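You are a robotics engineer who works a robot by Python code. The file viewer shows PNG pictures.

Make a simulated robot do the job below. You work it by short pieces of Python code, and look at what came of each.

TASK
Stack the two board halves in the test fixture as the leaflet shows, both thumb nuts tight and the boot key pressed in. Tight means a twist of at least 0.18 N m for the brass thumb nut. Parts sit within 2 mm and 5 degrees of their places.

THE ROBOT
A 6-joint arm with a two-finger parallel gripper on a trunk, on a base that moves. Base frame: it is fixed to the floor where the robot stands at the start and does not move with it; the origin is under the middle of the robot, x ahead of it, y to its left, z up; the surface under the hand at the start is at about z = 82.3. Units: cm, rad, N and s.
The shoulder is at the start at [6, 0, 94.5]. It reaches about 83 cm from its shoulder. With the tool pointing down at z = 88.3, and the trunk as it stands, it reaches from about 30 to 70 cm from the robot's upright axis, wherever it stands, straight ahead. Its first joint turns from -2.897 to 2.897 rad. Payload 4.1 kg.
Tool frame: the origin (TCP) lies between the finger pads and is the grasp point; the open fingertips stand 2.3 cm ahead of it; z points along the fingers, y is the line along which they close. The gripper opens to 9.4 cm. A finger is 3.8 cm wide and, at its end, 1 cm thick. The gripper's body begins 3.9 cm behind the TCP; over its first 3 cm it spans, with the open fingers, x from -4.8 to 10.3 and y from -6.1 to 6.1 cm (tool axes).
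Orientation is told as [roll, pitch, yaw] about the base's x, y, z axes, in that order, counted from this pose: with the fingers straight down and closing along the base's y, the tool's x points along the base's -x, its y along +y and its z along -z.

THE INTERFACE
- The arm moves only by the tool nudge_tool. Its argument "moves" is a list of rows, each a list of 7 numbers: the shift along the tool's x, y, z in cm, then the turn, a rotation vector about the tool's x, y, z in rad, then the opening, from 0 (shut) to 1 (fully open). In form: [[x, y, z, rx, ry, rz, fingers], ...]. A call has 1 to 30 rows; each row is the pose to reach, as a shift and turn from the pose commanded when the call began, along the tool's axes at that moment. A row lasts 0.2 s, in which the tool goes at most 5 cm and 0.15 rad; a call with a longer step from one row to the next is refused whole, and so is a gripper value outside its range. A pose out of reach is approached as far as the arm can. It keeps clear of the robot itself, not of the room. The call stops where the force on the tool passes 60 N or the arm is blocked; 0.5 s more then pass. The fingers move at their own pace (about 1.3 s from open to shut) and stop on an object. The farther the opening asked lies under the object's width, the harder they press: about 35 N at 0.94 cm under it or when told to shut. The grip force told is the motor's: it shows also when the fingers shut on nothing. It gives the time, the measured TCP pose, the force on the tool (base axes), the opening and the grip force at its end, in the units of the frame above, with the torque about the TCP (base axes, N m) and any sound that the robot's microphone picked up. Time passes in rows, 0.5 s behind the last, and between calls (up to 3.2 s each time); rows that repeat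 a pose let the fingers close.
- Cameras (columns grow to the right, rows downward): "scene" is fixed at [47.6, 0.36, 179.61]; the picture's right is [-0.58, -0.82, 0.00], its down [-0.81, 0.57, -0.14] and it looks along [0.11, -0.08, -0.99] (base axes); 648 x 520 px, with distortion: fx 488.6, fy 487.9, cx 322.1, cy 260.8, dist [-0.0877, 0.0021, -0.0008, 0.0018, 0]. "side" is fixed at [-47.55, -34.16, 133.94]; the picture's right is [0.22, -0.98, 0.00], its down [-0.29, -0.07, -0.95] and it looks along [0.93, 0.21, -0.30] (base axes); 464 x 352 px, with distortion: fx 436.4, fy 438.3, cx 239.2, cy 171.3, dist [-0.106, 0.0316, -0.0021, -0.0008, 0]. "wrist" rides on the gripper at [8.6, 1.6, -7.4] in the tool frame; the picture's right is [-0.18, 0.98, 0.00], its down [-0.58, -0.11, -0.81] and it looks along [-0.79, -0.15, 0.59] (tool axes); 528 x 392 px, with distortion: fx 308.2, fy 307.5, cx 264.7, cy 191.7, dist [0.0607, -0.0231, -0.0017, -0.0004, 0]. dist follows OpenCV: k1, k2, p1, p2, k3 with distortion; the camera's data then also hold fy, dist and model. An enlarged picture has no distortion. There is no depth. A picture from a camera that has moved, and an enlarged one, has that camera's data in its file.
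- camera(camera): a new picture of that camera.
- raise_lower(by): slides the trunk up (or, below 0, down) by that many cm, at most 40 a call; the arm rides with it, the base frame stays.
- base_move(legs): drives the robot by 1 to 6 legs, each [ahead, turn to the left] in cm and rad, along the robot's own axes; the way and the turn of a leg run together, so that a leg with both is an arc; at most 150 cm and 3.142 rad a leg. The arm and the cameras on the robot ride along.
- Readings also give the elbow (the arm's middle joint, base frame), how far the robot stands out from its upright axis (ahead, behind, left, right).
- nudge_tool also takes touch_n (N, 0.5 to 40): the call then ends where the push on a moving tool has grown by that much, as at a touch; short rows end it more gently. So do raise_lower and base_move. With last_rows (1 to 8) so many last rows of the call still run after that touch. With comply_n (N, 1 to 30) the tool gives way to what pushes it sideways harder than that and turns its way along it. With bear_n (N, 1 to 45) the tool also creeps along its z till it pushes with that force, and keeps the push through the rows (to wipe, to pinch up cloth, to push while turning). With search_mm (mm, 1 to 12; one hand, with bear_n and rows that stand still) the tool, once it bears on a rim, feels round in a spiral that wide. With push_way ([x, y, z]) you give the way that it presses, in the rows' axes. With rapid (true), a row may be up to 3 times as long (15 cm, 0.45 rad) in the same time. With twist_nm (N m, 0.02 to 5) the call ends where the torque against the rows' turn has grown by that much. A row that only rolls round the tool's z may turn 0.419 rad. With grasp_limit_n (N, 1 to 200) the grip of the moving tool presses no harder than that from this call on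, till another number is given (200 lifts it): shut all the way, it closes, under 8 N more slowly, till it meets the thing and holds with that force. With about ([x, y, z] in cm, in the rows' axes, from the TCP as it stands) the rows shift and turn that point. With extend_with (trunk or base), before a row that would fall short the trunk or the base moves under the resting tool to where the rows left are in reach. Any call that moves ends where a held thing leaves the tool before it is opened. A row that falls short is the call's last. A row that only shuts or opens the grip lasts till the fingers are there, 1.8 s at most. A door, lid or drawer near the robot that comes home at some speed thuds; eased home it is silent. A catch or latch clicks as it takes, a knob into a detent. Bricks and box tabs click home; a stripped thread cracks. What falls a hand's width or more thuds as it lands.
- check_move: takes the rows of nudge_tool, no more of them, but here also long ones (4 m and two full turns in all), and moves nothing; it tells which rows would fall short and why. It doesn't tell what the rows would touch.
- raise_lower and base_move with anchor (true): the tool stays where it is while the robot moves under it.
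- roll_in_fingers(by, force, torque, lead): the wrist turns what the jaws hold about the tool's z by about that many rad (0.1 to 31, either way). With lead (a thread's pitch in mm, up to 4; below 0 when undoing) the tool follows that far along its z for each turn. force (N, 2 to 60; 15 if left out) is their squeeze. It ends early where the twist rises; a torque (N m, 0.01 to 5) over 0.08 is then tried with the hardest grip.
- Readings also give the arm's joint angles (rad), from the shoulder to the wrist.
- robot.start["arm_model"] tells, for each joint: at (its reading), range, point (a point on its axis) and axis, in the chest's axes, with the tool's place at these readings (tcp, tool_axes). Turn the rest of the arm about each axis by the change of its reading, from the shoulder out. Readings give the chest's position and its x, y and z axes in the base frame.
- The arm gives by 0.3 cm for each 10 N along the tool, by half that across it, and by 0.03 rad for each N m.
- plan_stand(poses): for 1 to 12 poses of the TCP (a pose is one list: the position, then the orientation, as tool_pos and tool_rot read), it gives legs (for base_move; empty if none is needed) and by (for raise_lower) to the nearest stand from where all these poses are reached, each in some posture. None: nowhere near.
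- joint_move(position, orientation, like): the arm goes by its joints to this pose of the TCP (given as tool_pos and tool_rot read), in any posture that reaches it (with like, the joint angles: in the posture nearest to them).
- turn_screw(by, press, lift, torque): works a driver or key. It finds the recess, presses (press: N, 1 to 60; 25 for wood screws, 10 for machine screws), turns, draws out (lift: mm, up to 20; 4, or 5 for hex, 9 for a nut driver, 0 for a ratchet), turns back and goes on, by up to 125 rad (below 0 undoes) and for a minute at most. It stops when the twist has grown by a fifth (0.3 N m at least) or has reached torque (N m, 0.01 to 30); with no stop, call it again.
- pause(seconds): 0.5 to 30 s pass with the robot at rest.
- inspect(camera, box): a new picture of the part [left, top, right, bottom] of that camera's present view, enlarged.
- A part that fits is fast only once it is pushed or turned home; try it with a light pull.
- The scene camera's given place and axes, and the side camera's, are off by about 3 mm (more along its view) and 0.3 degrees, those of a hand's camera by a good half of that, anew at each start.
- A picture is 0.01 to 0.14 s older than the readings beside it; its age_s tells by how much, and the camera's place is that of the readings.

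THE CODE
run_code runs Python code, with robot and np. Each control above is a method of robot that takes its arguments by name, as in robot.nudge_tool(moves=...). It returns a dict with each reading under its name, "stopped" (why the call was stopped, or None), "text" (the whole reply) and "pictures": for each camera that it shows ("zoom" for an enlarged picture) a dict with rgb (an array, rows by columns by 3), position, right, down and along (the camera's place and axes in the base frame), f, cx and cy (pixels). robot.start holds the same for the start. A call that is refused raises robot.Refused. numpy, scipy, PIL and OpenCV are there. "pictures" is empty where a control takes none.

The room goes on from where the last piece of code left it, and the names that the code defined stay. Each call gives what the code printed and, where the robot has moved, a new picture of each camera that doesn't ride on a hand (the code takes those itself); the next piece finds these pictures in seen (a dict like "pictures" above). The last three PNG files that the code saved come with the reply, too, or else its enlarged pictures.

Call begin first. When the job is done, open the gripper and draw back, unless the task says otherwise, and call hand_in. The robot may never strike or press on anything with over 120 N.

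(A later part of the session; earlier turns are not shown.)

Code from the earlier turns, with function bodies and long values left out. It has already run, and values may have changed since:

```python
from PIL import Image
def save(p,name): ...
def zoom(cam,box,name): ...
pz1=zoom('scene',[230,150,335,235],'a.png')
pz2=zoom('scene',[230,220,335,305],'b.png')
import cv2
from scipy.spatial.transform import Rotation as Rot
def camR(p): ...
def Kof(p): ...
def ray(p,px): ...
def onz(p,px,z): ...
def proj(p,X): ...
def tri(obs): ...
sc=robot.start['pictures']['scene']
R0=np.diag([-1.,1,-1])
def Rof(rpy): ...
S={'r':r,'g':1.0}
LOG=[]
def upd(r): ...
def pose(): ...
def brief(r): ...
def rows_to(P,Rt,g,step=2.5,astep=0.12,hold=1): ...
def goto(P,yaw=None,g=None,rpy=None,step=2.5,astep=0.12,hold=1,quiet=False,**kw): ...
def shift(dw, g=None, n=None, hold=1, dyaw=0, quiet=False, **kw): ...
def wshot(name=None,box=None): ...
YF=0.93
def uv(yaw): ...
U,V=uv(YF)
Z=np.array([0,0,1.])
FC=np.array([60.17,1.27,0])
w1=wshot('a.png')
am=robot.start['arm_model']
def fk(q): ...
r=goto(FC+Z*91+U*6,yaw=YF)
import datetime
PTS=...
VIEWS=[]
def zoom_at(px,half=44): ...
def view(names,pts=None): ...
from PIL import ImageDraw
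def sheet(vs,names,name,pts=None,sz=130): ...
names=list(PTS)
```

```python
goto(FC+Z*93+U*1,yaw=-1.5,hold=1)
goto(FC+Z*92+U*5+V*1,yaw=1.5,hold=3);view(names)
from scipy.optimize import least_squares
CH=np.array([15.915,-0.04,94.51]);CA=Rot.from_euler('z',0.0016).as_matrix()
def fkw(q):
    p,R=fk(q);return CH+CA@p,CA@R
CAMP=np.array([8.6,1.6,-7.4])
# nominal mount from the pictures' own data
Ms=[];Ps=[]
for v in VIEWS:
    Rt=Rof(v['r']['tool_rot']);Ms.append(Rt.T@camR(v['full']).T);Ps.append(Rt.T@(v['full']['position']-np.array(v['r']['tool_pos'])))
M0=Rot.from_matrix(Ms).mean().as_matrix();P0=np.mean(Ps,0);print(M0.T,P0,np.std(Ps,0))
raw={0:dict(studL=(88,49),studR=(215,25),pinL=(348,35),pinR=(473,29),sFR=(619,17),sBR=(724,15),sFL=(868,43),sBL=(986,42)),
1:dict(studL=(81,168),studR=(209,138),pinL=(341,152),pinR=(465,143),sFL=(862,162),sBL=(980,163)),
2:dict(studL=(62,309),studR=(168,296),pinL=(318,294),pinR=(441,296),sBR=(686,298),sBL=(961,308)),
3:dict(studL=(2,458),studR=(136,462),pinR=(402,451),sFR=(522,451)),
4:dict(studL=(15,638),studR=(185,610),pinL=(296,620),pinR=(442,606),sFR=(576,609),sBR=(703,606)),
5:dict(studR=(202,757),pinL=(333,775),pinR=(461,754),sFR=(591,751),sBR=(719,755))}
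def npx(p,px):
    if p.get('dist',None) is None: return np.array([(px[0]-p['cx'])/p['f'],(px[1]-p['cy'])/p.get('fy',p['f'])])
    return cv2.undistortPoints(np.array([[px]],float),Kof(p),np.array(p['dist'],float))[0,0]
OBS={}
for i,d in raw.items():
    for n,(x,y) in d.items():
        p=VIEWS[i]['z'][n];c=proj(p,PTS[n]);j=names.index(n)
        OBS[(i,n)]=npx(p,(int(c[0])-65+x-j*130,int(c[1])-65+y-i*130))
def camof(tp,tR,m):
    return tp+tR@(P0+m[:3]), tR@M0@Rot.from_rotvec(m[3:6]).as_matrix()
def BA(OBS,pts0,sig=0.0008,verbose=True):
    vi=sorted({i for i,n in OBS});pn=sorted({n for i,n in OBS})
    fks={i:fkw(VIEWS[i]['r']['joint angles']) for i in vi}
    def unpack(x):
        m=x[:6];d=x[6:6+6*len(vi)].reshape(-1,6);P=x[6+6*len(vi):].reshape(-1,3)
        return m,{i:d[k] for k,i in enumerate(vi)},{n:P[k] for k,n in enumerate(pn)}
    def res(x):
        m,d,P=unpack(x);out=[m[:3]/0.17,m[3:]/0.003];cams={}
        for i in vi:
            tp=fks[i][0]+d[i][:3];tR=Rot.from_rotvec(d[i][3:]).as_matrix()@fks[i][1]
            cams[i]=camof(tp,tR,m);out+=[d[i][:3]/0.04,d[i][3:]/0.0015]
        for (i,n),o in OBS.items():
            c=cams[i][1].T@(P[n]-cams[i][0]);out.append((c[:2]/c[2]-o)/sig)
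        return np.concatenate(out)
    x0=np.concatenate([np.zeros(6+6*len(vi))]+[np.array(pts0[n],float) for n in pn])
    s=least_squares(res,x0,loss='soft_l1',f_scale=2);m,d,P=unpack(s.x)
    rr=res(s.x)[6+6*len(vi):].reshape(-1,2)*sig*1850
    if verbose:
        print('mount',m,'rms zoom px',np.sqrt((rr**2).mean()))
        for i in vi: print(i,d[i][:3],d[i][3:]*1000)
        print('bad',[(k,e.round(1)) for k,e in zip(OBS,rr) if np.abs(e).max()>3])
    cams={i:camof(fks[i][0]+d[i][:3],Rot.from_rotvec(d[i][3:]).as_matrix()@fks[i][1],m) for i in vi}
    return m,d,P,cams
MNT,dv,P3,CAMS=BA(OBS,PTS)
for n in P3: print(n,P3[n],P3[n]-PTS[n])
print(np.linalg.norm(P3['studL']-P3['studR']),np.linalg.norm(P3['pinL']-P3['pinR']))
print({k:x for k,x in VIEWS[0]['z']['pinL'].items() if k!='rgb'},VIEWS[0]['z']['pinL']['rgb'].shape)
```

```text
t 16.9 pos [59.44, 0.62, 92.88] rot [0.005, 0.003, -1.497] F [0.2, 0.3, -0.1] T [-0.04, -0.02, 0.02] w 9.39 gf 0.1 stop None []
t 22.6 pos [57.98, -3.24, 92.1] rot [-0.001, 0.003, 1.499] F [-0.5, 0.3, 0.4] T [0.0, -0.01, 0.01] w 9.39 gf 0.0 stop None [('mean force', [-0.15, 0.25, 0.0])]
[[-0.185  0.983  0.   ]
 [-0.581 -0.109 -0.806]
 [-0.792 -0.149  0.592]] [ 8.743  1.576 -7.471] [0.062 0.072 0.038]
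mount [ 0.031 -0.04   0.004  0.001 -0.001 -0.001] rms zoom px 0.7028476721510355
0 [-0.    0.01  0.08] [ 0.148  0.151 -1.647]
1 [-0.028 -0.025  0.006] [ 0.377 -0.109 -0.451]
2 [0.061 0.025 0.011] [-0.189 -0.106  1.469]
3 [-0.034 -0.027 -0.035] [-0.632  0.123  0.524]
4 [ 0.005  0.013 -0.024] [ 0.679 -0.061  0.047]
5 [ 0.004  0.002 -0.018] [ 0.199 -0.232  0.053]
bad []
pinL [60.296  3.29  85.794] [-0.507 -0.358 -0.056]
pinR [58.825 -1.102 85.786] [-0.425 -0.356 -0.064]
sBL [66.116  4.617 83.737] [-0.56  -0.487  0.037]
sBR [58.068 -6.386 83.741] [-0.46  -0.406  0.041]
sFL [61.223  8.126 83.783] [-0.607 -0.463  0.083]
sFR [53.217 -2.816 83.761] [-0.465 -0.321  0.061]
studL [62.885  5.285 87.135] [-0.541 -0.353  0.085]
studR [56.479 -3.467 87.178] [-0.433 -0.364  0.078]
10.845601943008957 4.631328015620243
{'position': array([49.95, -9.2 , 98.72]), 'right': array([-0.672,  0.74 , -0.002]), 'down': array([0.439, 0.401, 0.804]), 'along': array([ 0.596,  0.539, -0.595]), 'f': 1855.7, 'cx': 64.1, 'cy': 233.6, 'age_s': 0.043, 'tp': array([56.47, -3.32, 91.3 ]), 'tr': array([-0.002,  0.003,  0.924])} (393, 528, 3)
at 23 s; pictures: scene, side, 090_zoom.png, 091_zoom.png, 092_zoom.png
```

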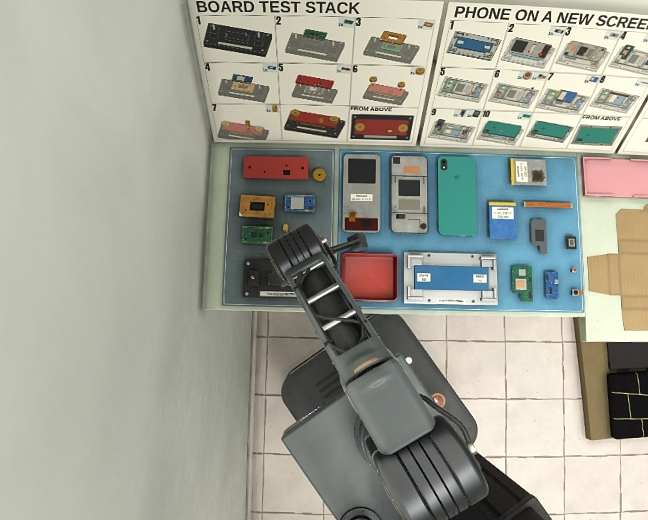

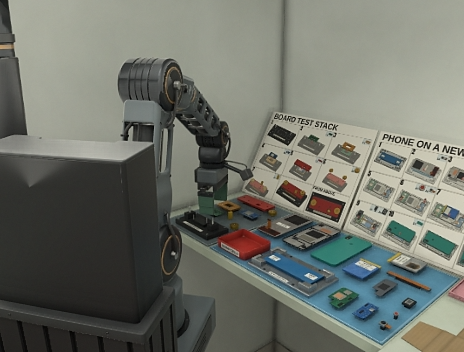

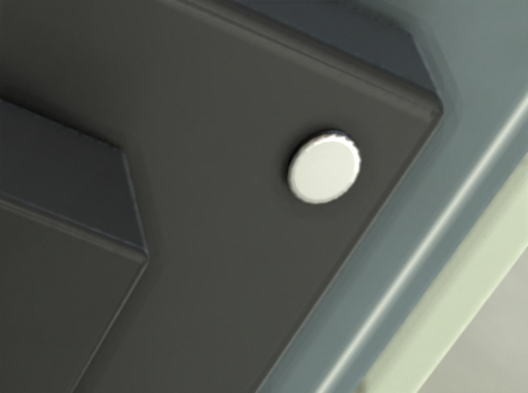

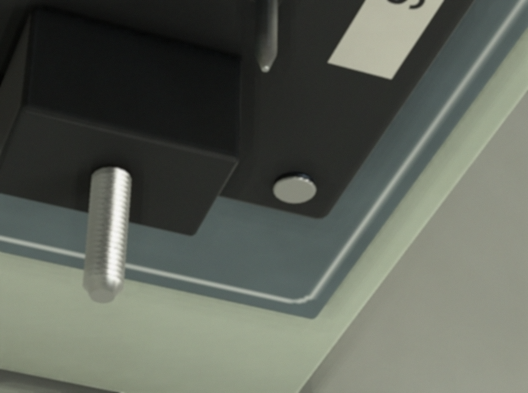

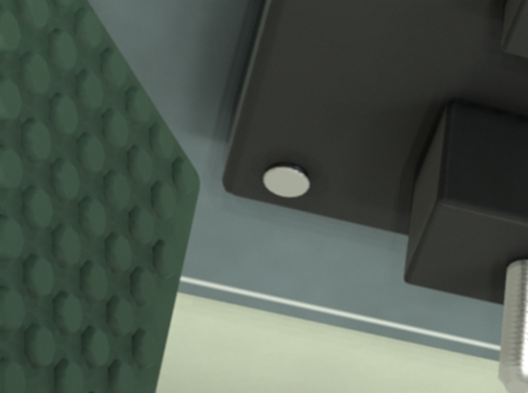

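```python
YF=float(np.arctan2(*(P3['studL']-P3['studR'])[[1,0]]));U,V=uv(YF)
FC=(P3['studL']+P3['studR'])/2;FC[2]=0
def toF(X): d=np.array(X)-FC; return np.array([d@U,d@V,d[2]])
def frF(a): return FC+a[0]*U+a[1]*V+a[2]*Z
print(YF,FC);[print(n,toF(P3[n])) for n in P3]
def pose(): return fkw(S['r']['joint angles'])
def rpy_of(R): return Rot.from_matrix(R@R0).as_euler('xyz')
def brief(r):
    p,R=fkw(r['joint angles']);e=rpy_of(R)
    print('t',r['time'],'uvz',toF(p),'rp,dyaw',np.array([e[0],e[1],e[2]-YF]),'F',r['wrist_force'],'T',r['ft_torque'],'w',r['grip_width'],'gf',r['gripper_force'],'stop',r['stopped'],[(k,v) for k,v in r.items() if 'sound' in k or 'mean' in k or 'heard' in k])
def setcam(p,c):
    q=dict(p);q['position']=c[0];q['right'],q['down'],q['along']=c[1].T;return q
def wshot(name=None,box=None):
    if box is None: p=robot.camera(camera='wrist')['pictures']['wrist']
    else: p=robot.inspect(camera='wrist',box=[int(b) for b in box])['pictures']['zoom']
    p=setcam(p,camof(*pose(),MNT));p['q']=S['r']['joint angles']
    if name: save(p,name)
    return p
def gof(a,dyaw=0,**kw): return goto(frF(a),yaw=YF+dyaw,**kw)
OFF=np.array([-0.5,-0.38,0])
for n,p,px,z in [('green',pz2,(171.5,92),83.4),('orange',pz1,(173,345),83.6),('blue',pz1,(430,326),83.4),('red',pz1,(285,110),83.75),('nut1',pz2,(528,163),83.55),('nut2',pz1,(548,152),83.55),('key',pz2,(341,43),84.4)]:
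    print(n,toF(onz(p,px,z)+OFF))
sd=robot.start['pictures']['side']
print('leaflet BL',toF(tri([(sc,(216,142)),(sd,(241,191))])[0]+OFF),'panel 3 corner',toF(tri([(sc,(436,12)),(sd,(372,143))])[0]+OFF))
gof([-1,9,91],hold=3)
g1=wshot('a.png')
g1z=wshot('b.png',[170,0,370,150])
```

```text
0.938894659888685 [59.682  0.909  0.   ]
pinL [-2.284 -0.911 85.794]
pinR [ 2.129  0.496 85.786]
sBL [-6.793  3.001 83.737]
sBR [ 6.84   3.007 83.741]
sFL [-6.734 -3.02  83.783]
sFR [ 6.825 -3.017 83.761]
studL [-5.423  0.    87.135]
studR [ 5.423  0.    87.178]
green [-5.172  8.893 83.4  ]
orange [-5.373 14.765 83.6  ]
blue [ 3.173 15.627 83.4  ]
red [-1.88  22.916 83.75 ]
nut1 [ 6.636  6.712 83.55 ]
nut2 [ 7.006 21.68  83.55 ]
key [ 0.451 10.434 84.4  ]
leaflet BL [-15.021  28.569  82.461] panel 3 corner [ 26.012  43.495 105.035]
t 24.3 uvz [-0.978  9.064 90.846] rp,dyaw [ 0.002  0.003 -0.002] F [-0.2, 0.0, 0.7] T [-0.04, 0.01, 0.02] w 9.39 gf 0.0 stop None [('mean force', [0.46, 0.0, -0.19])]
at 24 s; pictures: scene, side, a.png, b.png
```

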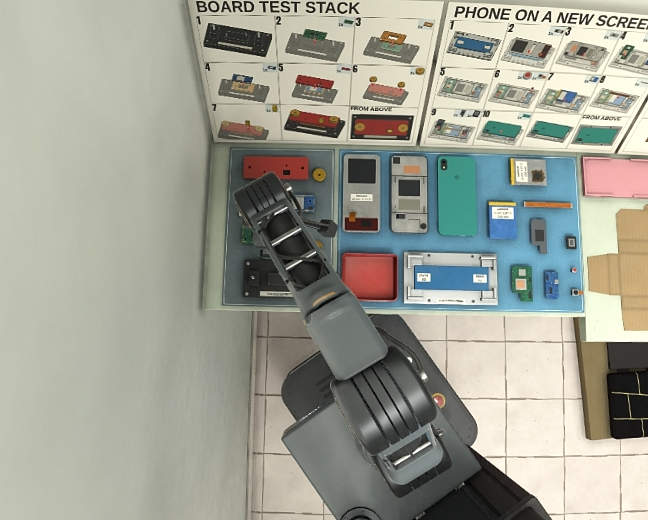

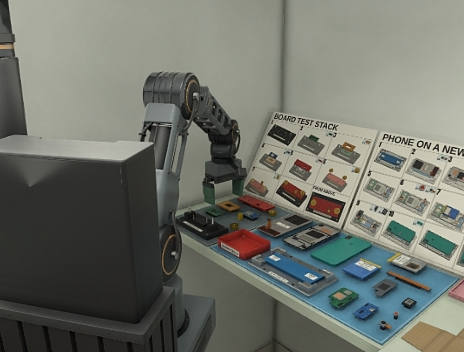

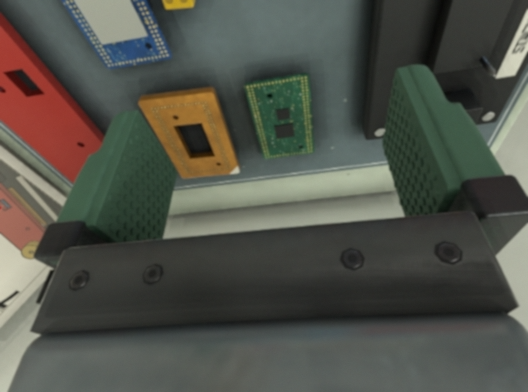

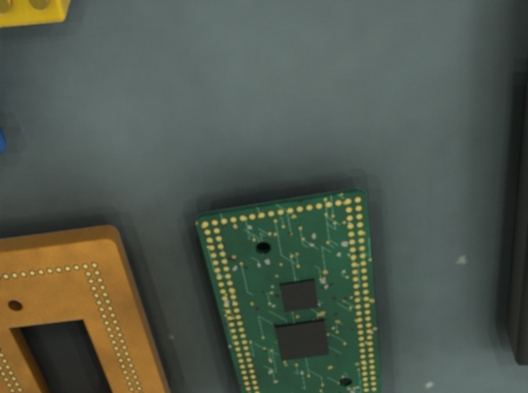

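```python
g1z=wshot('a.png',[130,60,330,190])
f1=wshot(None,[90,90,200,172]);f2=wshot(None,[370,50,480,132])
s1=zoom('side',[190,160,268,220],'c.png')
gof([-5.2,7,90.5],dyaw=-np.pi/2,hold=3)
g2=wshot()
c=proj(g2,frF([-5.2,11.5,83.4]));print(c)
g2z=wshot('b.png',[c[0]-110,c[1]-90,c[0]+110,c[1]+73])
```

```text
t 27.8 uvz [-5.216  6.95  90.682] rp,dyaw [ 0.001 -0.001 -1.57 ] F [-0.5, 0.6, -0.2] T [-0.02, -0.03, -0.01] w 9.39 gf 0.1 stop None [('mean force', [-0.1, 0.16, -0.29])]
[279.566 128.922]
at 28 s; pictures: scene, side, a.png, c.png, b.png
```

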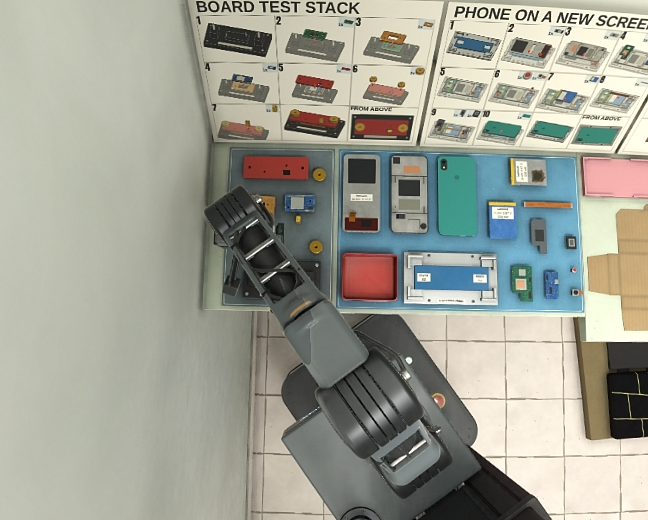

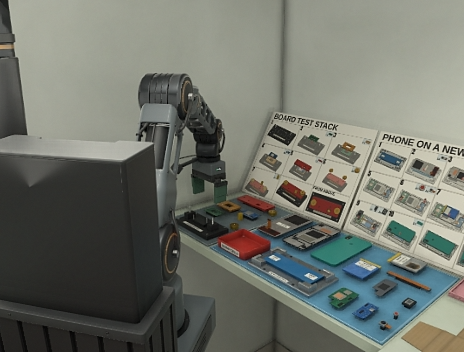

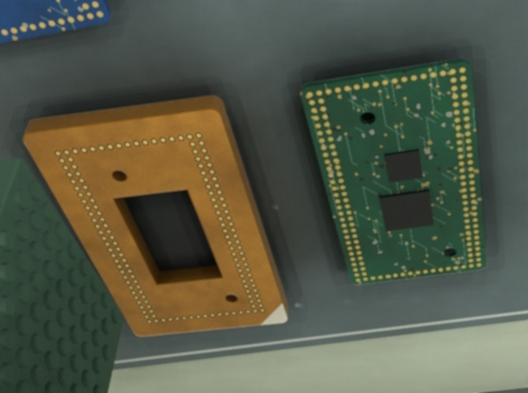

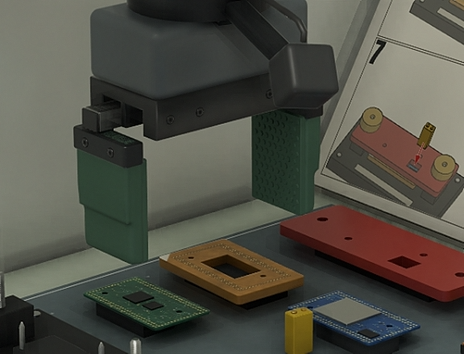

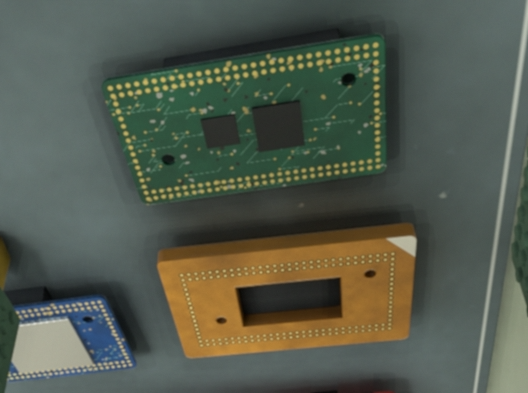

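```python
pz6=zoom('scene',[230,150,335,235],'a.png')
pz7=zoom('side',[200,180,278,240],'b.png')
G={}
for n,a,b in [('ghR',(367.5,118),(168,160)),('ghL',(450,252),(348.5,79)),('ohR',(119.5,176),(221.5,320.5)),('ohL',(231.5,298),(370,274)),
  ('gBR',(300,90),(144,206)),('gFR',(470,63),(103,80)),('gFL',(486,267),(385,36)),('gBL',(355,285),(386,172)),
  ('oBR',(22,135),(186,359)),('oFR',(224,107),(158,263)),('oFL',(287,322),(418,236)),('oBL',(135,337),(410,342))]:
    X,e=tri([(g1z,a),(g2z,b)]);G[n]=toF(X);print(n,G[n],e)
print([ (l['time'],l['wrist_force'],l['stopped']) for l in LOG])
```

```text
ghR [-3.12   9.306 83.334] [array([-0.2,  0.2]), array([-0.2, -0.2])]
ghL [-7.562  7.937 83.309] [array([-0.2,  0.2]), array([-0.2, -0.3])]
ohR [-3.321 15.049 83.723] [array([-0.1,  0.2]), array([-0.1, -0.1])]
ohL [-7.779 13.827 83.721] [array([-0.2,  0.3]), array([-0.2, -0.3])]
gBR [-2.153 10.576 83.365] [array([-0.3,  0.5]), array([-0.3, -0.4])]
gFR [-2.238  7.008 83.264] [array([ 0.3, -0.3]), array([0.3, 0.3])]
gFL [-8.362  7.077 83.267] [array([-0.8,  1. ]), array([-0.9, -1.3])]
gBL [-8.305 10.584 83.367] [array([-0.8,  1.2]), array([-0.9, -1.4])]
oBR [-1.845 16.626 83.784] [array([-0.5,  0.8]), array([-0.3, -0.5])]
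oFR [-2.064 12.214 83.737] [array([-2.2,  3.2]), array([-1.8, -2.4])]
oFL [-9.077 12.639 83.678] [array([-0.3,  0.5]), array([-0.3, -0.5])]
oBL [-8.874 17.042 83.753] [array([-0.9,  1.7]), array([-0.8, -1.5])]
[(3.6, [-0.1, 0.1, 0.7], None), (5.0, [-0.1, 1.4, -0.4], None), (5.8, [0.0, 0.5, 0.0], None), (6.9, [0.4, 0.6, -0.1], None), (9.0, [-0.8, -0.5, 0.1], None), (11.1, [0.3, 0.1, 0.2], None), (13.2, [0.3, 0.9, 0.5], None), (15.3, [-0.4, 0.7, 0.1], None), (16.9, [0.2, 0.3, -0.1], None), (22.6, [-0.5, 0.3, 0.4], None), (24.3, [-0.2, 0.0, 0.7], None), (27.8, [-0.5, 0.6, -0.2], None)]
at 28 s; pictures: a.png, b.png
```

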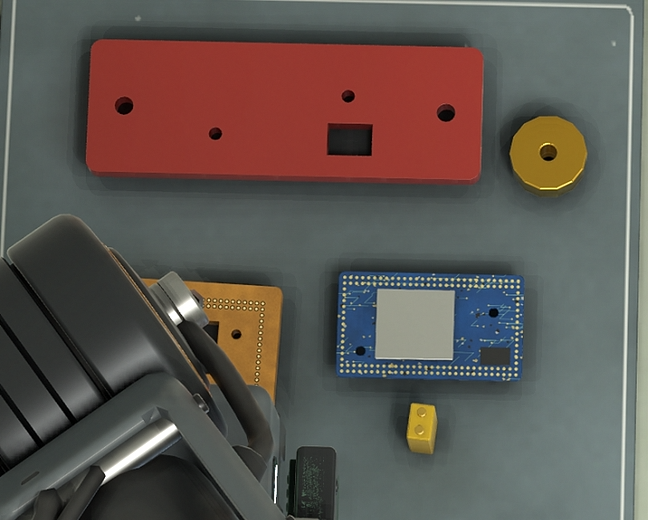

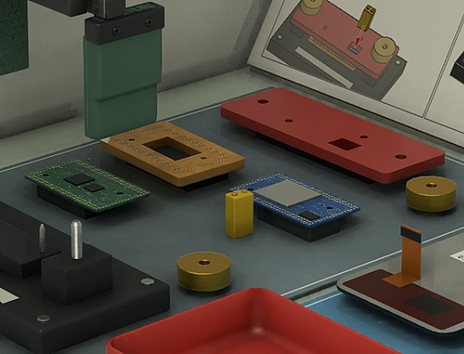

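```python
for a,b in [((298,305),(442,195)),((275,207),(301,205))]:
    X,e=tri([(g1z,a),(g2z,b)]);print('speck',toF(X),e)
gof([1.0,7.3,90.5],g=0.2,hold=2)
gof([1.0,7.3,85.4],g=0.2,hold=3)
t0=wshot('a.png')
r=shift([0,0,-1.4],n=28,hold=0,touch_n=2.0);print(r['text'])
r=upd(robot.pause(seconds=1));brief(r)
t1=wshot('b.png')
t1z=wshot('c.png',[200,50,380,184])
```

```text
speck [-9.923 12.584 82.32 ] [array([-0.,  0.]), array([-0. , -0.1])]
speck [-6.106 12.25  82.298] [array([-0.,  0.]), array([-0., -0.])]
t 31.1 uvz [ 0.954  7.304 90.415] rp,dyaw [0.005 0.001 0.004] F [0.4, -0.2, 0.8] T [-0.01, 0.02, -0.01] w 1.94 gf 0.1 stop None [('mean force', [-0.25, -0.27, -0.09])]
t 32.4 uvz [ 1.008  7.233 85.298] rp,dyaw [-0.007  0.    -0.007] F [0.2, 0.6, -0.4] T [0.0, 0.0, -0.05] w 1.94 gf 0.1 stop None [('mean force', [0.3, 0.05, -0.38])]
t 36.4 uvz [ 0.964  7.254 84.638] rp,dyaw [-0.004  0.    -0.008] F [0.1, 1.0, 0.4] T [0.04, 0.03, 0.03] w 1.94 gf 0.1 stop stopped in row 18: the force on the tool changed by as much as was asked; the commanded pose now lies on the row's line, as far along as the tool got []
time: 36.4
tool_pos: [65.07, -4.14, 84.68]
tool_rot: [-0.003, 0.003, 0.931]
wrist_force: [0.1, 1.0, 0.4]
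ft_torque: [0.04, 0.03, 0.03]
grip_width: 1.94
gripper_force: 0.1
joint angles: [0.096, 0.4, 0.0, 1.892, -0.003, 0.846, -1.023]
elbow: [37.52, -1.42, 121.7]
joints allow a turn about the tool's z of: [4.014, -1.92]
trunk travel left (down, up): [-37.5, 21.5]
robot x, y, heading: [16.54, -0.16, 0.003]
stands out: [54.5, 25.9, 28.2, 26.8]
chest position: [15.91, -0.04, 94.51]
chest axes: [[1.0, 0.0016, 0.0], [-0.0016, 1.0, -0.0001], [0.0, 0.0001, 1.0]]
stopped in row 18: the force on the tool changed by as much as was asked; the commanded pose now lies on the row's line, as far along as the tool got
t 37.4 uvz [ 0.964  7.254 84.638] rp,dyaw [-0.004  0.    -0.008] F [0.2, 0.3, 0.3] T [0.03, 0.02, 0.01] w 1.94 gf 0.7 stop None [('mean force', [-0.31, 0.19, 0.08])]
at 37 s; pictures: scene, side, a.png, b.png, c.png
```

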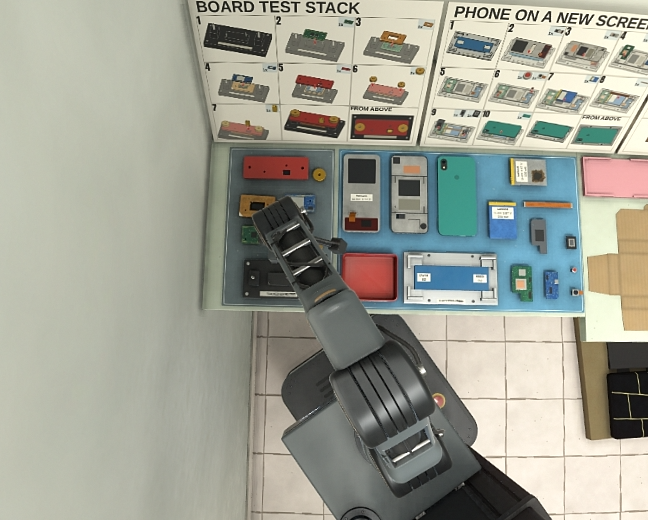

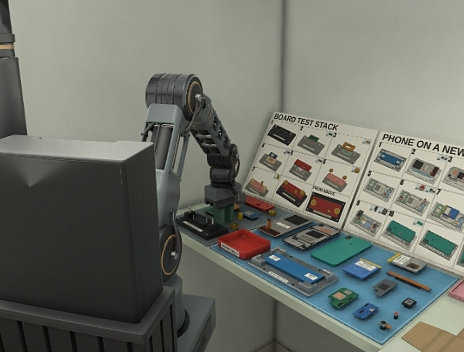

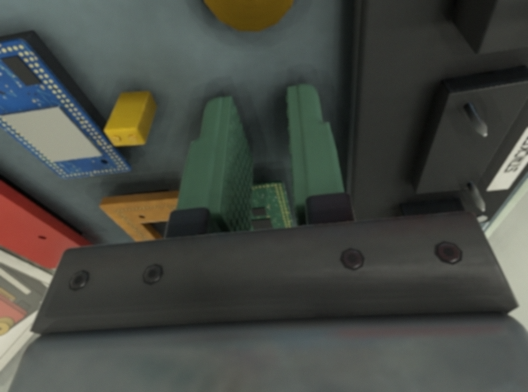

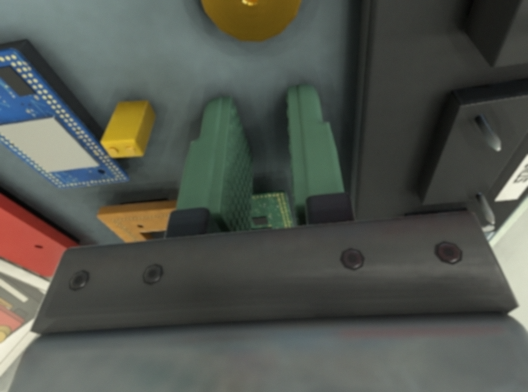

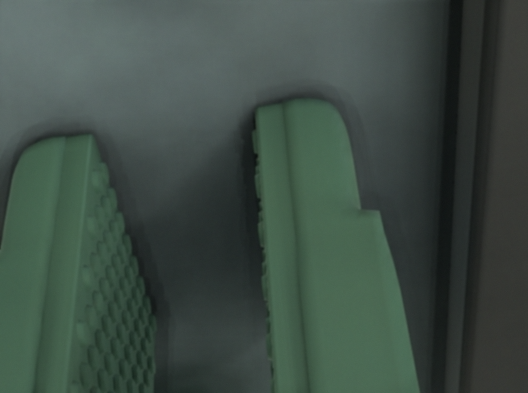

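```python
TIP=2.32
def fine(a,dyaw=0,tol=0.04,atol=0.004,tries=3,rp=(0,0),**kw):
    for k in range(tries):
        p,R=pose();Rt=Rof([rp[0],rp[1],YF+dyaw])
        if np.abs(toF(p)-np.array(a)).max()<tol and np.abs(Rot.from_matrix(R.T@Rt).as_rotvec()).max()<atol: break
        r=goto(frF(a),rpy=[rp[0],rp[1],YF+dyaw],hold=2,quiet=True,step=1.0,**kw)
        if r['stopped']: break
    brief(S['r'])
def mark(p,pts,name,r=4,col=(255,0,0)):
    im=Image.fromarray(p['rgb']);d=ImageDraw.Draw(im)
    for X in pts:
        x,y=proj(p,X);d.line([x-r,y,x+r,y],fill=col);d.line([x,y-r,x,y+r],fill=col)
    if name: im.save(name)
    return im
gof([1.0,7.3,88],g=0.2)
gof([-5.265,8.81,88],dyaw=-0.012,g=0.47,hold=2)
gof([-5.265,8.81,86.2],dyaw=-0.012,g=0.47,hold=2)
w=wshot();mark(w,[frF(G[n]) for n in G],'a.png')
wz=wshot(None,[190,60,370,194]);mark(wz,[frF(G[n]) for n in G],'b.png')
# pedestal height from earlier views
Image.fromarray(np.vstack([np.hstack([VIEWS[i]['z']['pinR']['rgb'] for i in (1,3)]),np.hstack([VIEWS[i]['z']['pinR']['rgb'] for i in (4,5)])])).save('c.png')
```

```text
t 38.8 uvz [ 0.984  7.341 88.017] rp,dyaw [0.004 0.    0.001] F [-0.5, -0.1, -0.2] T [0.0, -0.01, -0.02] w 1.94 gf 0.0 stop None []
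t 40.0 uvz [-5.322  8.743 87.974] rp,dyaw [-0.006 -0.005 -0.007] F [0.2, 0.0, -0.2] T [0.02, -0.01, 0.01] w 4.42 gf 0.0 stop None [('mean force', [0.09, 0.72, 0.39])]
t 40.7 uvz [-5.161  8.735 86.158] rp,dyaw [ 0.004  0.005 -0.008] F [0.9, 0.0, 0.7] T [0.01, -0.01, -0.02] w 4.42 gf 0.1 stop None [('mean force', [-0.11, -0.28, -0.63])]
at 41 s; pictures: scene, side, a.png, b.png, c.png
```

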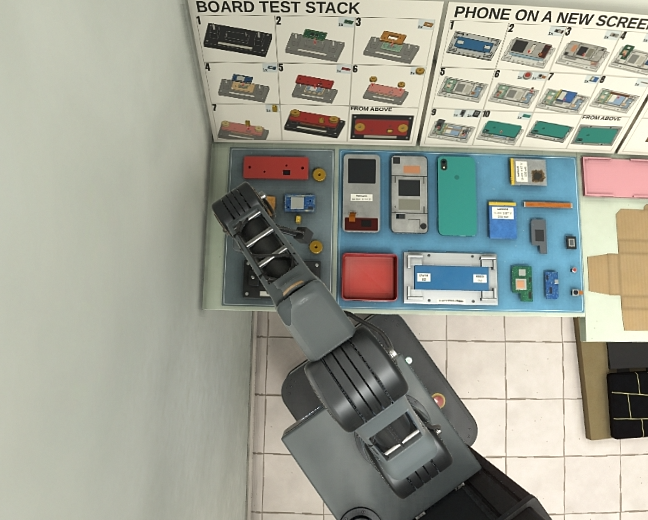

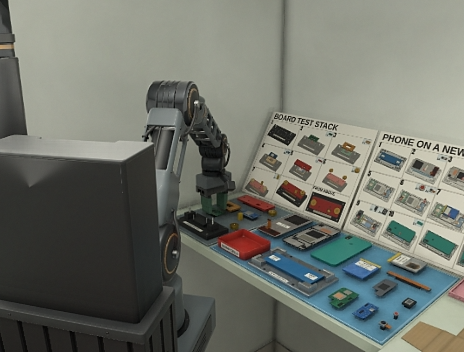

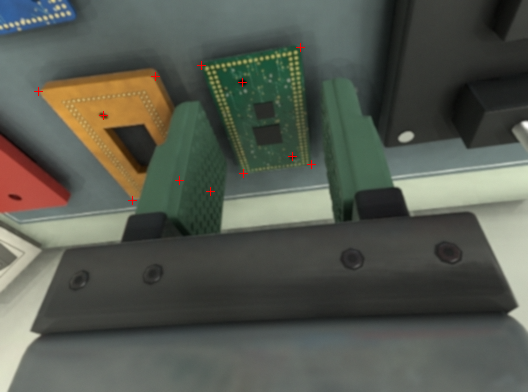

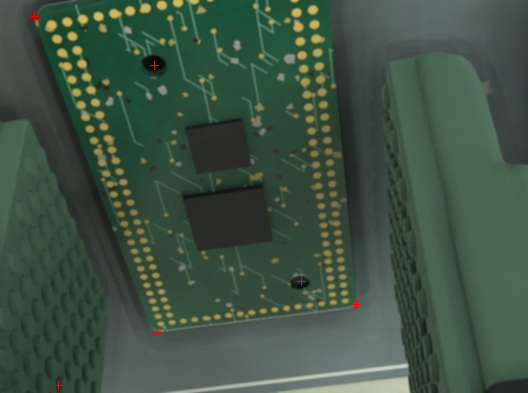

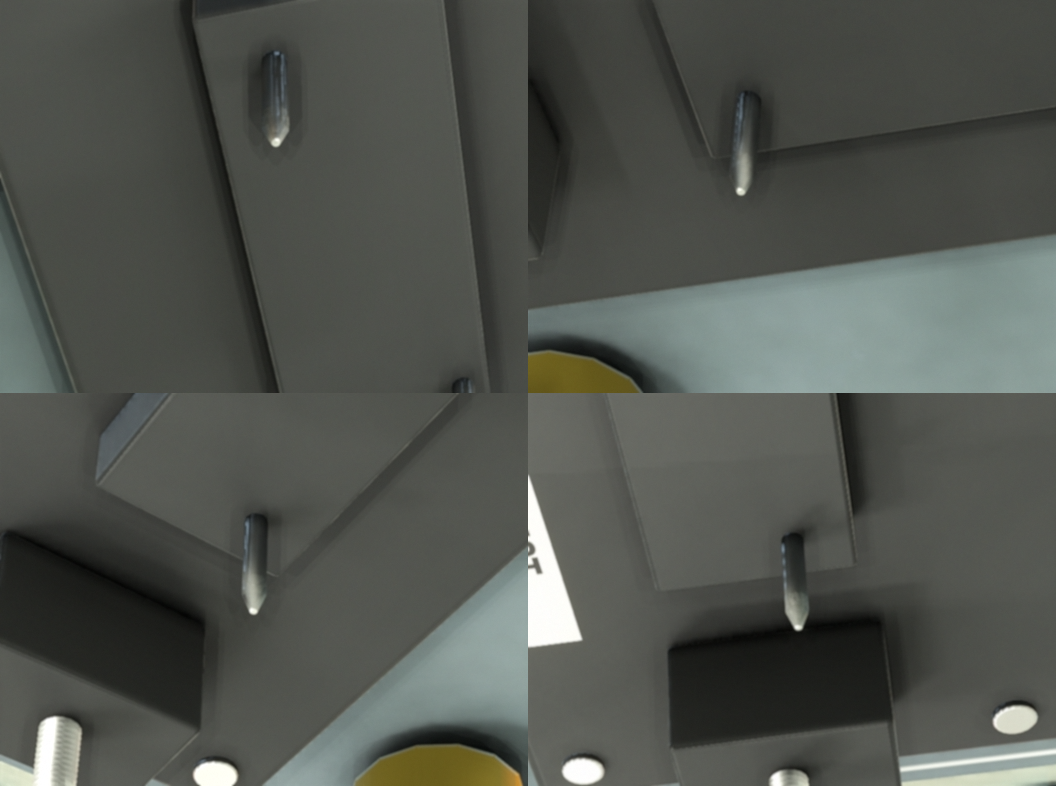

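```python
def vz(i,n): return setcam(VIEWS[i]['z'][n],CAMS[i])
for n,o in [('pedBR',[(1,(194,20)),(3,(184,158)),(4,(277,184)),(5,(327,172))]),('pedFR',[(4,(97,89)),(5,(132,197))]),('blocktop',[(4,(201,334)),(5,(359,329))]),('blockbot',[(4,(203,231)),(5,(351,226))])]:
    X,e=tri([(vz(i,'pinR'),px) for i,px in o]);print(n,toF(X),e)
for k in range(3):
    gof([-5.265,8.81,86.0],dyaw=-0.012,hold=2)
r=gof([-5.265,8.81,85.1],dyaw=-0.012,hold=2,step=0.2,touch_n=4)
for k in range(2):
    gof([-5.265,8.81,85.1],dyaw=-0.012,hold=2)
```

```text
pedBR [ 2.716  1.175 84.417] [array([0.3, 0.2]), array([0.1, 0.5]), array([-0.8, -0.6]), array([0.7, 0. ])]
pedFR [ 2.713 -1.172 84.389] [array([-0.2,  1.2]), array([-0.4, -1. ])]
blocktop [ 4.445  1.315 85.416] [array([-0.3,  1.6]), array([-0.6, -1.5])]
blockbot [ 4.576  1.347 83.634] [array([-0.1,  0.7]), array([-0.2, -0.6])]
t 41.4 uvz [-5.235  8.859 85.966] rp,dyaw [ 0.004 -0.004 -0.017] F [0.0, 0.7, -0.1] T [-0.05, 0.0, -0.06] w 4.42 gf 0.0 stop None [('mean force', [-0.04, 0.58, -0.08])]
t 42.2 uvz [-5.246  8.81  86.069] rp,dyaw [-0.006  0.003 -0.01 ] F [-0.4, 0.8, 0.1] T [0.0, 0.02, -0.01] w 4.42 gf 0.1 stop None [('mean force', [-0.27, 0.28, -0.13])]
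t 42.9 uvz [-5.357  8.75  86.002] rp,dyaw [-0.004  0.002 -0.01 ] F [-0.2, -0.1, -0.1] T [-0.01, 0.0, 0.02] w 4.42 gf 0.0 stop None [('mean force', [0.09, -0.05, -0.16])]
t 44.5 uvz [-5.275  8.874 85.108] rp,dyaw [ 0.004  0.001 -0.011] F [0.0, 0.9, 0.3] T [-0.02, 0.01, 0.02] w 4.42 gf 0.1 stop None [('mean force', [-0.19, 0.15, -0.41])]
t 45.2 uvz [-5.195  8.896 85.058] rp,dyaw [ 0.004 -0.007 -0.013] F [-0.9, -0.3, 0.0] T [-0.06, -0.03, -0.01] w 4.42 gf 0.1 stop None [('mean force', [0.13, -0.28, -0.05])]
t 45.9 uvz [-5.245  8.757 85.074] rp,dyaw [-0.005  0.001 -0.012] F [0.4, -0.3, 0.2] T [0.03, 0.01, 0.01] w 4.42 gf 0.1 stop None [('mean force', [0.17, 0.08, -0.31])]
at 46 s; pictures: scene, side
```

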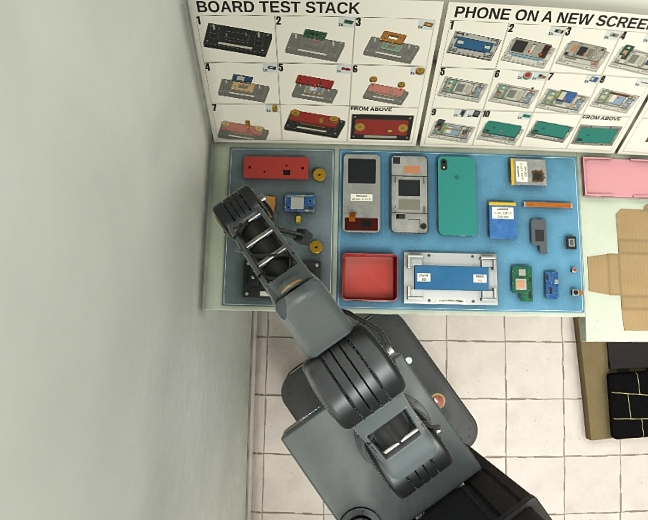

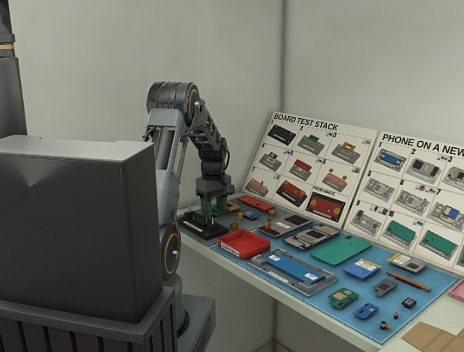

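```python
def darkblob(p,px,r=22):
    g=p['rgb'].astype(float).max(2);x,y=int(px[0]),int(px[1]);t=g[y-r:y+r,x-r:x+r]
    t=cv2.GaussianBlur(t,(0,0),1);thr=(t.min()+np.median(t))/2
    n,lab,st,ce=cv2.connectedComponentsWithStats((t<thr).astype(np.uint8))
    k=1+np.argmax(st[1:,4]);return ce[k]+[x-r,y-r]
def chk():
    wz=wshot(None,[190,60,370,194]);return [toF(onz(wz,darkblob(wz,proj(wz,frF(G[n]))),83.32))[:2] for n in('ghR','ghL')]
print(chk())
for d in [(0,0,0),(0,0,0),(0,0,0.1),(0,0,0.1),(0,0,-0.1),(0,0,-0.1),(0,0,0)]:
    shift(d,hold=2);print('   ',S['r']['joint angles'],chk())
```

```text
[array([-3.078,  9.322]), array([-7.554,  7.982])]
t 46.6 uvz [-5.245  8.757 85.074] rp,dyaw [-0.005  0.001 -0.012] F [0.2, 0.3, -1.0] T [0.03, 0.0, 0.04] w 4.42 gf 0.0 stop None [('mean force', [0.0, -0.23, -0.09])]
    [0.0, 0.518, 0.0, 1.688, -0.005, 0.932, -0.922] [array([-3.089,  9.317]), array([-7.563,  7.975])]
t 47.3 uvz [-5.245  8.757 85.074] rp,dyaw [-0.005  0.001 -0.012] F [0.8, 0.3, -0.3] T [0.03, 0.0, 0.01] w 4.42 gf 0.0 stop None [('mean force', [-0.41, -0.04, 0.29])]
    [0.0, 0.518, 0.0, 1.688, -0.005, 0.932, -0.922] [array([-3.089,  9.318]), array([-7.564,  7.976])]
t 48.0 uvz [-5.25   8.765 85.276] rp,dyaw [-0.005  0.001 -0.012] F [0.6, 0.0, 0.7] T [0.0, -0.01, -0.01] w 4.42 gf 0.0 stop None [('mean force', [-0.31, -0.01, -0.18])]
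    [0.0, 0.515, 0.0, 1.686, -0.005, 0.937, -0.922] [array([-3.084,  9.325]), array([-7.565,  7.982])]
t 48.7 uvz [-5.219  8.723 85.372] rp,dyaw [-0.004  0.002 -0.012] F [0.2, 0.9, -0.5] T [0.02, 0.02, 0.0] w 4.42 gf 0.2 stop None [('mean force', [0.47, 0.08, 0.0])]
    [0.0, 0.513, 0.0, 1.686, -0.005, 0.941, -0.922] [array([-3.054,  9.284]), array([-7.533,  7.939])]
t 49.4 uvz [-5.294  8.825 85.25 ] rp,dyaw [-0.004  0.002 -0.011] F [0.6, 0.1, -0.1] T [-0.03, 0.0, 0.01] w 4.42 gf 0.1 stop None [('mean force', [-0.14, 0.51, -0.12])]
    [0.0, 0.518, 0.0, 1.682, -0.005, 0.939, -0.923] [array([-3.116,  9.276]), array([-7.587,  7.932])]
t 50.1 uvz [-5.325  8.867 85.154] rp,dyaw [-0.006  0.    -0.011] F [-0.2, -0.5, 0.0] T [-0.03, 0.0, 0.02] w 4.42 gf 0.0 stop None [('mean force', [0.15, 0.07, -0.2])]
    [0.0, 0.52, 0.0, 1.682, -0.005, 0.935, -0.923] [array([-3.157,  9.331]), array([-7.64 ,  7.982])]
t 50.8 uvz [-5.304  8.839 85.154] rp,dyaw [-0.004  0.002 -0.011] F [0.5, 0.0, -0.6] T [0.0, -0.04, 0.05] w 4.42 gf 0.1 stop None [('mean force', [0.11, -0.05, 0.28])]
    [0.0, 0.52, 0.0, 1.682, -0.005, 0.937, -0.923] [array([-3.131,  9.3  ]), array([-7.607,  7.951])]
at 51 s; pictures: scene, side, 139_zoom.png, 141_zoom.png, 143_zoom.png
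```

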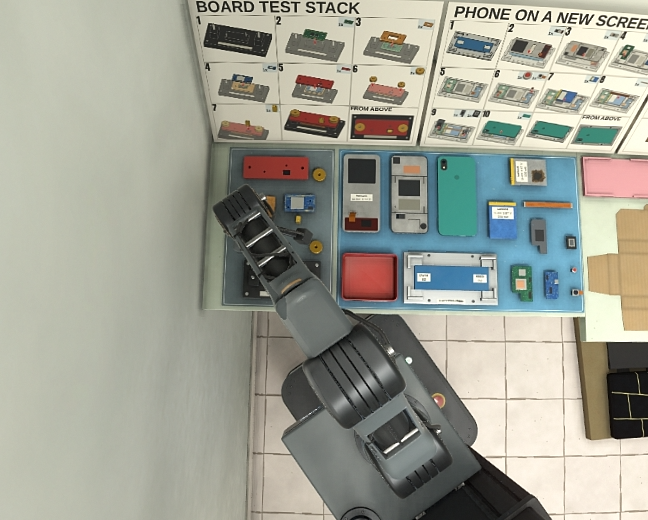

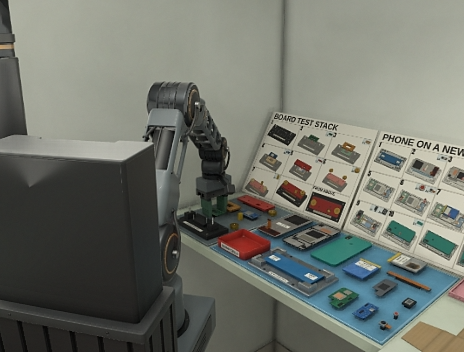

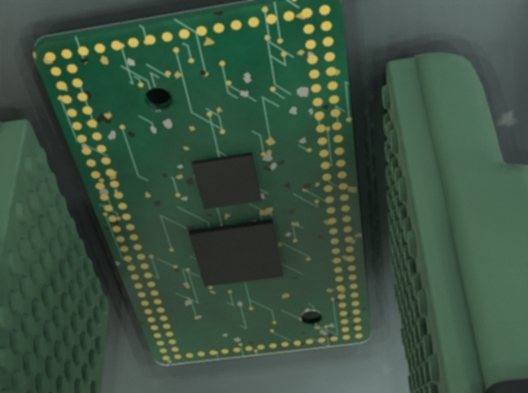

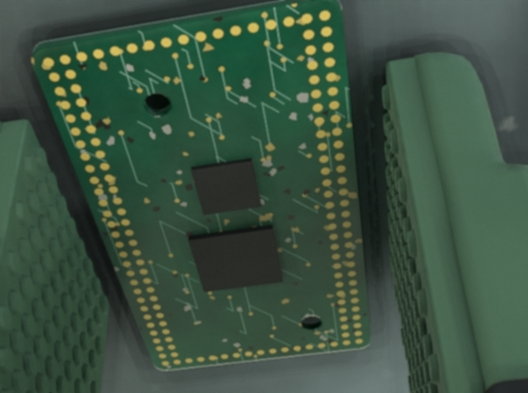

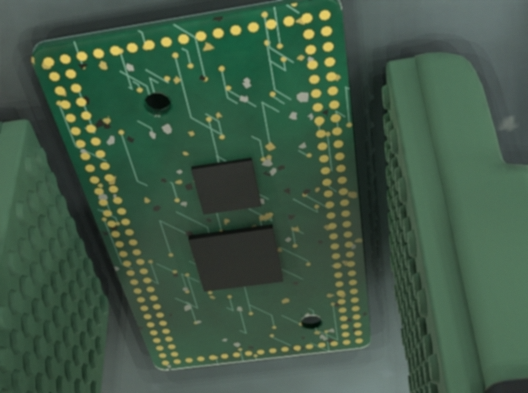

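```python
shift([0,0,-0.06],hold=1)
r=shift([0,0,0],g=0,hold=6,grasp_limit_n=12);print(r['text'])
print(chk())
shift([0,0,1.0],n=4,hold=1)
shift([0,0,4.0],hold=2)
w=wshot('a.png');wz=wshot('b.png',[190,60,370,194])
```

```text
t 51.3 uvz [-5.233  8.742 84.978] rp,dyaw [-0.004  0.002 -0.012] F [0.2, 0.0, 0.1] T [0.01, -0.02, -0.01] w 4.42 gf 0.1 stop None []
t 53.7 uvz [-5.283  8.81  84.999] rp,dyaw [-0.004  0.002 -0.012] F [0.7, 1.4, 0.3] T [-0.03, -0.02, 0.0] w 3.52 gf 9.7 stop None [('mean force', [0.21, 0.07, 0.03])]
time: 53.7
tool_pos: [70.02, 0.11, 84.91]
tool_rot: [-0.005, 0.003, 0.927]
wrist_force: [0.7, 1.4, 0.3]
mean force: [0.21, 0.07, 0.03]
ft_torque: [-0.03, -0.02, 0.0]
grip_width: 3.52
gripper_force: 9.7
joint angles: [0.0, 0.522, 0.0, 1.684, -0.005, 0.934, -0.922]
elbow: [40.65, 0.03, 119.67]
joints allow a turn about the tool's z of: [3.84, -2.094]
trunk travel left (down, up): [-37.5, 21.5]
robot x, y, heading: [16.54, -0.16, 0.003]
stands out: [59.4, 25.9, 28.2, 26.8]
chest position: [15.92, -0.04, 94.51]
chest axes: [[1.0, 0.0016, 0.0], [-0.0016, 1.0, -0.0001], [0.0, 0.0001, 1.0]]
[array([-3.044,  9.251]), array([-7.528,  7.948])]
t 54.9 uvz [-5.194  8.691 85.968] rp,dyaw [-0.003  0.003 -0.012] F [-0.5, -0.1, 0.0] T [0.01, 0.0, 0.03] w 3.52 gf 10.2 stop None []
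t 55.8 uvz [-5.261  8.628 89.958] rp,dyaw [-0.005  0.002 -0.011] F [0.3, 0.5, 0.3] T [-0.01, -0.01, -0.01] w 3.52 gf 10.2 stop None [('mean force', [-0.23, -0.29, 0.22])]
at 56 s; pictures: scene, side, a.png, b.png
```

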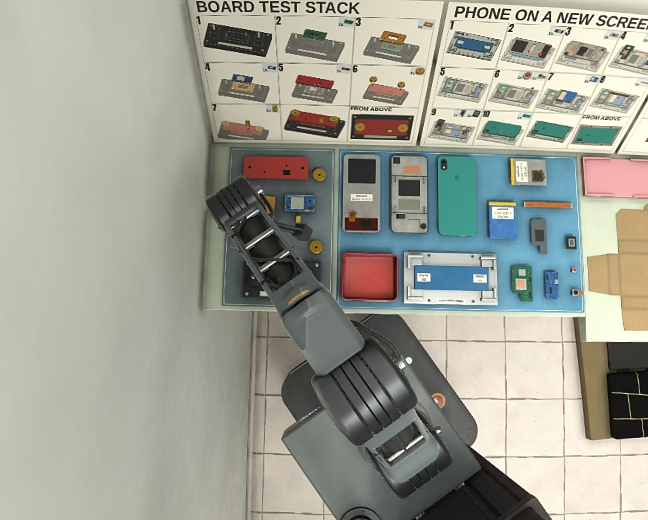

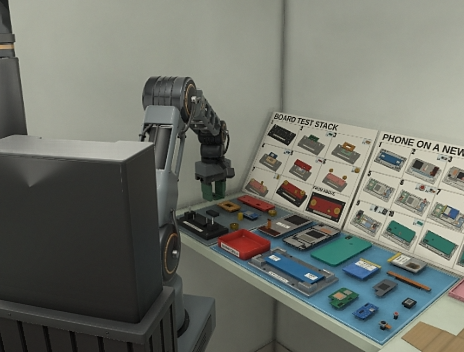

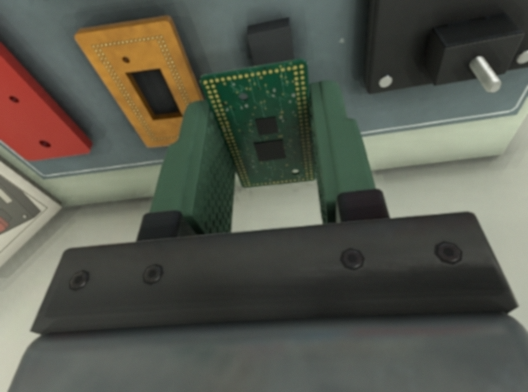

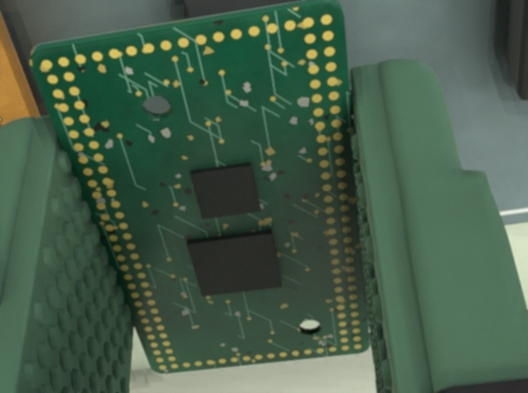

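```python
CT=camof(np.zeros(3),np.eye(3),MNT)
def toolpt(p,px,zt):
    n=npx(p,px);v=CT[1]@np.array([n[0],n[1],1]);return CT[0]+v*(zt-CT[0][2])/v[2]
hR=toolpt(wz,(156.5,104.5),1.68);hL=toolpt(wz,(310,325.5),1.68);print(hR,hL,np.linalg.norm(hR-hL))
def target(hR,hL,tR,tL):
    # tool x=U, y=-V at dyaw 0
    a=np.array([hR[0],-hR[1]]);b=np.array([hL[0],-hL[1]]);tR=np.array(tR[:2]);tL=np.array(tL[:2])
    th=np.arctan2(*(tR-tL)[::-1])-np.arctan2(*(a-b)[::-1])
    M=np.array([[np.cos(th),-np.sin(th)],[np.sin(th),np.cos(th)]])
    return (tR+tL)/2-M@(a+b)/2,th
FP={n:toF(P3[n]) for n in P3}
tg,th=target(hR,hL,FP['pinR'],FP['pinL']);print(tg,th)
gof([tg[0],tg[1],90.8],dyaw=th,hold=1)
gof([tg[0],tg[1],89.6],dyaw=th,hold=2)
w=wshot();mark(w,[P3[n] for n in P3],'a.png')
wz=wshot(None,[200,10,380,200]);mark(wz,[P3[n] for n in P3],'b.png')
```

```text
[ 2.253 -0.465  1.68 ] [-2.176  0.908  1.68 ] 4.636212795282304
[-0.118  0.014] 0.007975701753338393
t 57.3 uvz [-0.039  0.018 90.804] rp,dyaw [0.    0.    0.005] F [0.5, 0.7, 0.0] T [-0.01, 0.02, 0.02] w 3.52 gf 10.0 stop None []
t 58.0 uvz [-0.229  0.015 89.685] rp,dyaw [-0.    -0.     0.007] F [-0.1, 0.0, -0.3] T [0.0, 0.0, 0.0] w 3.52 gf 10.3 stop None [('mean force', [0.13, 0.16, -0.57])]
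at 58 s; pictures: scene, side, a.png, b.png
```

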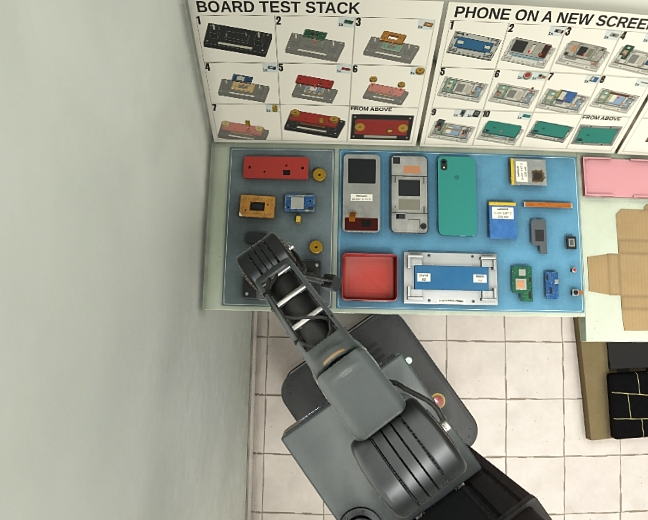

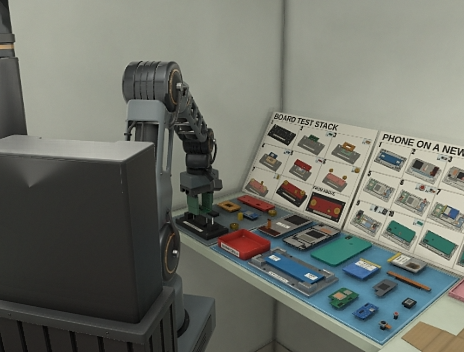

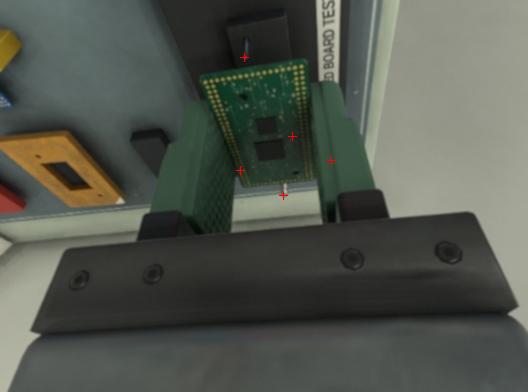

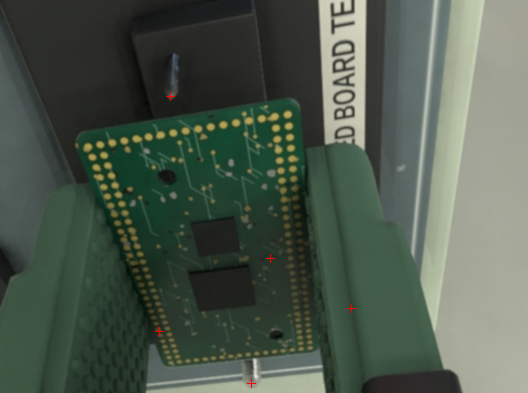

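```python
def holes_now(hs):
    p,R=pose();return [toF(p+R@h) for h in hs]
def step_down(hs,ts,dz,gain=0.7,n=None,**kw):
    H=holes_now(hs);e=np.mean([np.array(t[:2])-h[:2] for t,h in zip(ts,H)],0)
    d=(e[0]*U+e[1]*V)*gain+dz*Z
    r=shift(d,n=n or max(2,int(abs(dz)/0.15)),hold=1,quiet=True,**kw)
    H=holes_now(hs);print('z',round(pose()[0][2],3),'err',[h[:2]-np.array(t[:2]) for t,h in zip(ts,H)],'F',r['wrist_force'],r['stopped'])
    return r
hs=[hR,hL];ts=[FP['pinR'],FP['pinL']]
for dz in (-0.6,-0.5,-0.4,-0.3): step_down(hs,ts,dz)
r=step_down(hs,ts,-0.3,touch_n=3)
wz=wshot(None,[200,60,350,194]);mark(wz,[P3[n] for n in P3],'b.png',r=1)
```

```text
z 89.074 err [array([0.008, 0.097]), array([0.002, 0.101])] F [0.5, 1.0, -0.5] None
z 88.551 err [array([ 0.02 , -0.042]), array([ 0.014, -0.038])] F [1.0, 0.2, 0.6] None
z 88.153 err [array([0.04 , 0.053]), array([0.031, 0.066])] F [0.5, 0.1, -0.8] None
z 87.936 err [array([0.005, 0.098]), array([-0.004,  0.111])] F [0.7, 1.2, -0.4] None
z 87.625 err [array([ 0.006, -0.027]), array([-0.003, -0.014])] F [-0.6, -0.4, 0.3] None
at 62 s; pictures: scene, side, b.png
```

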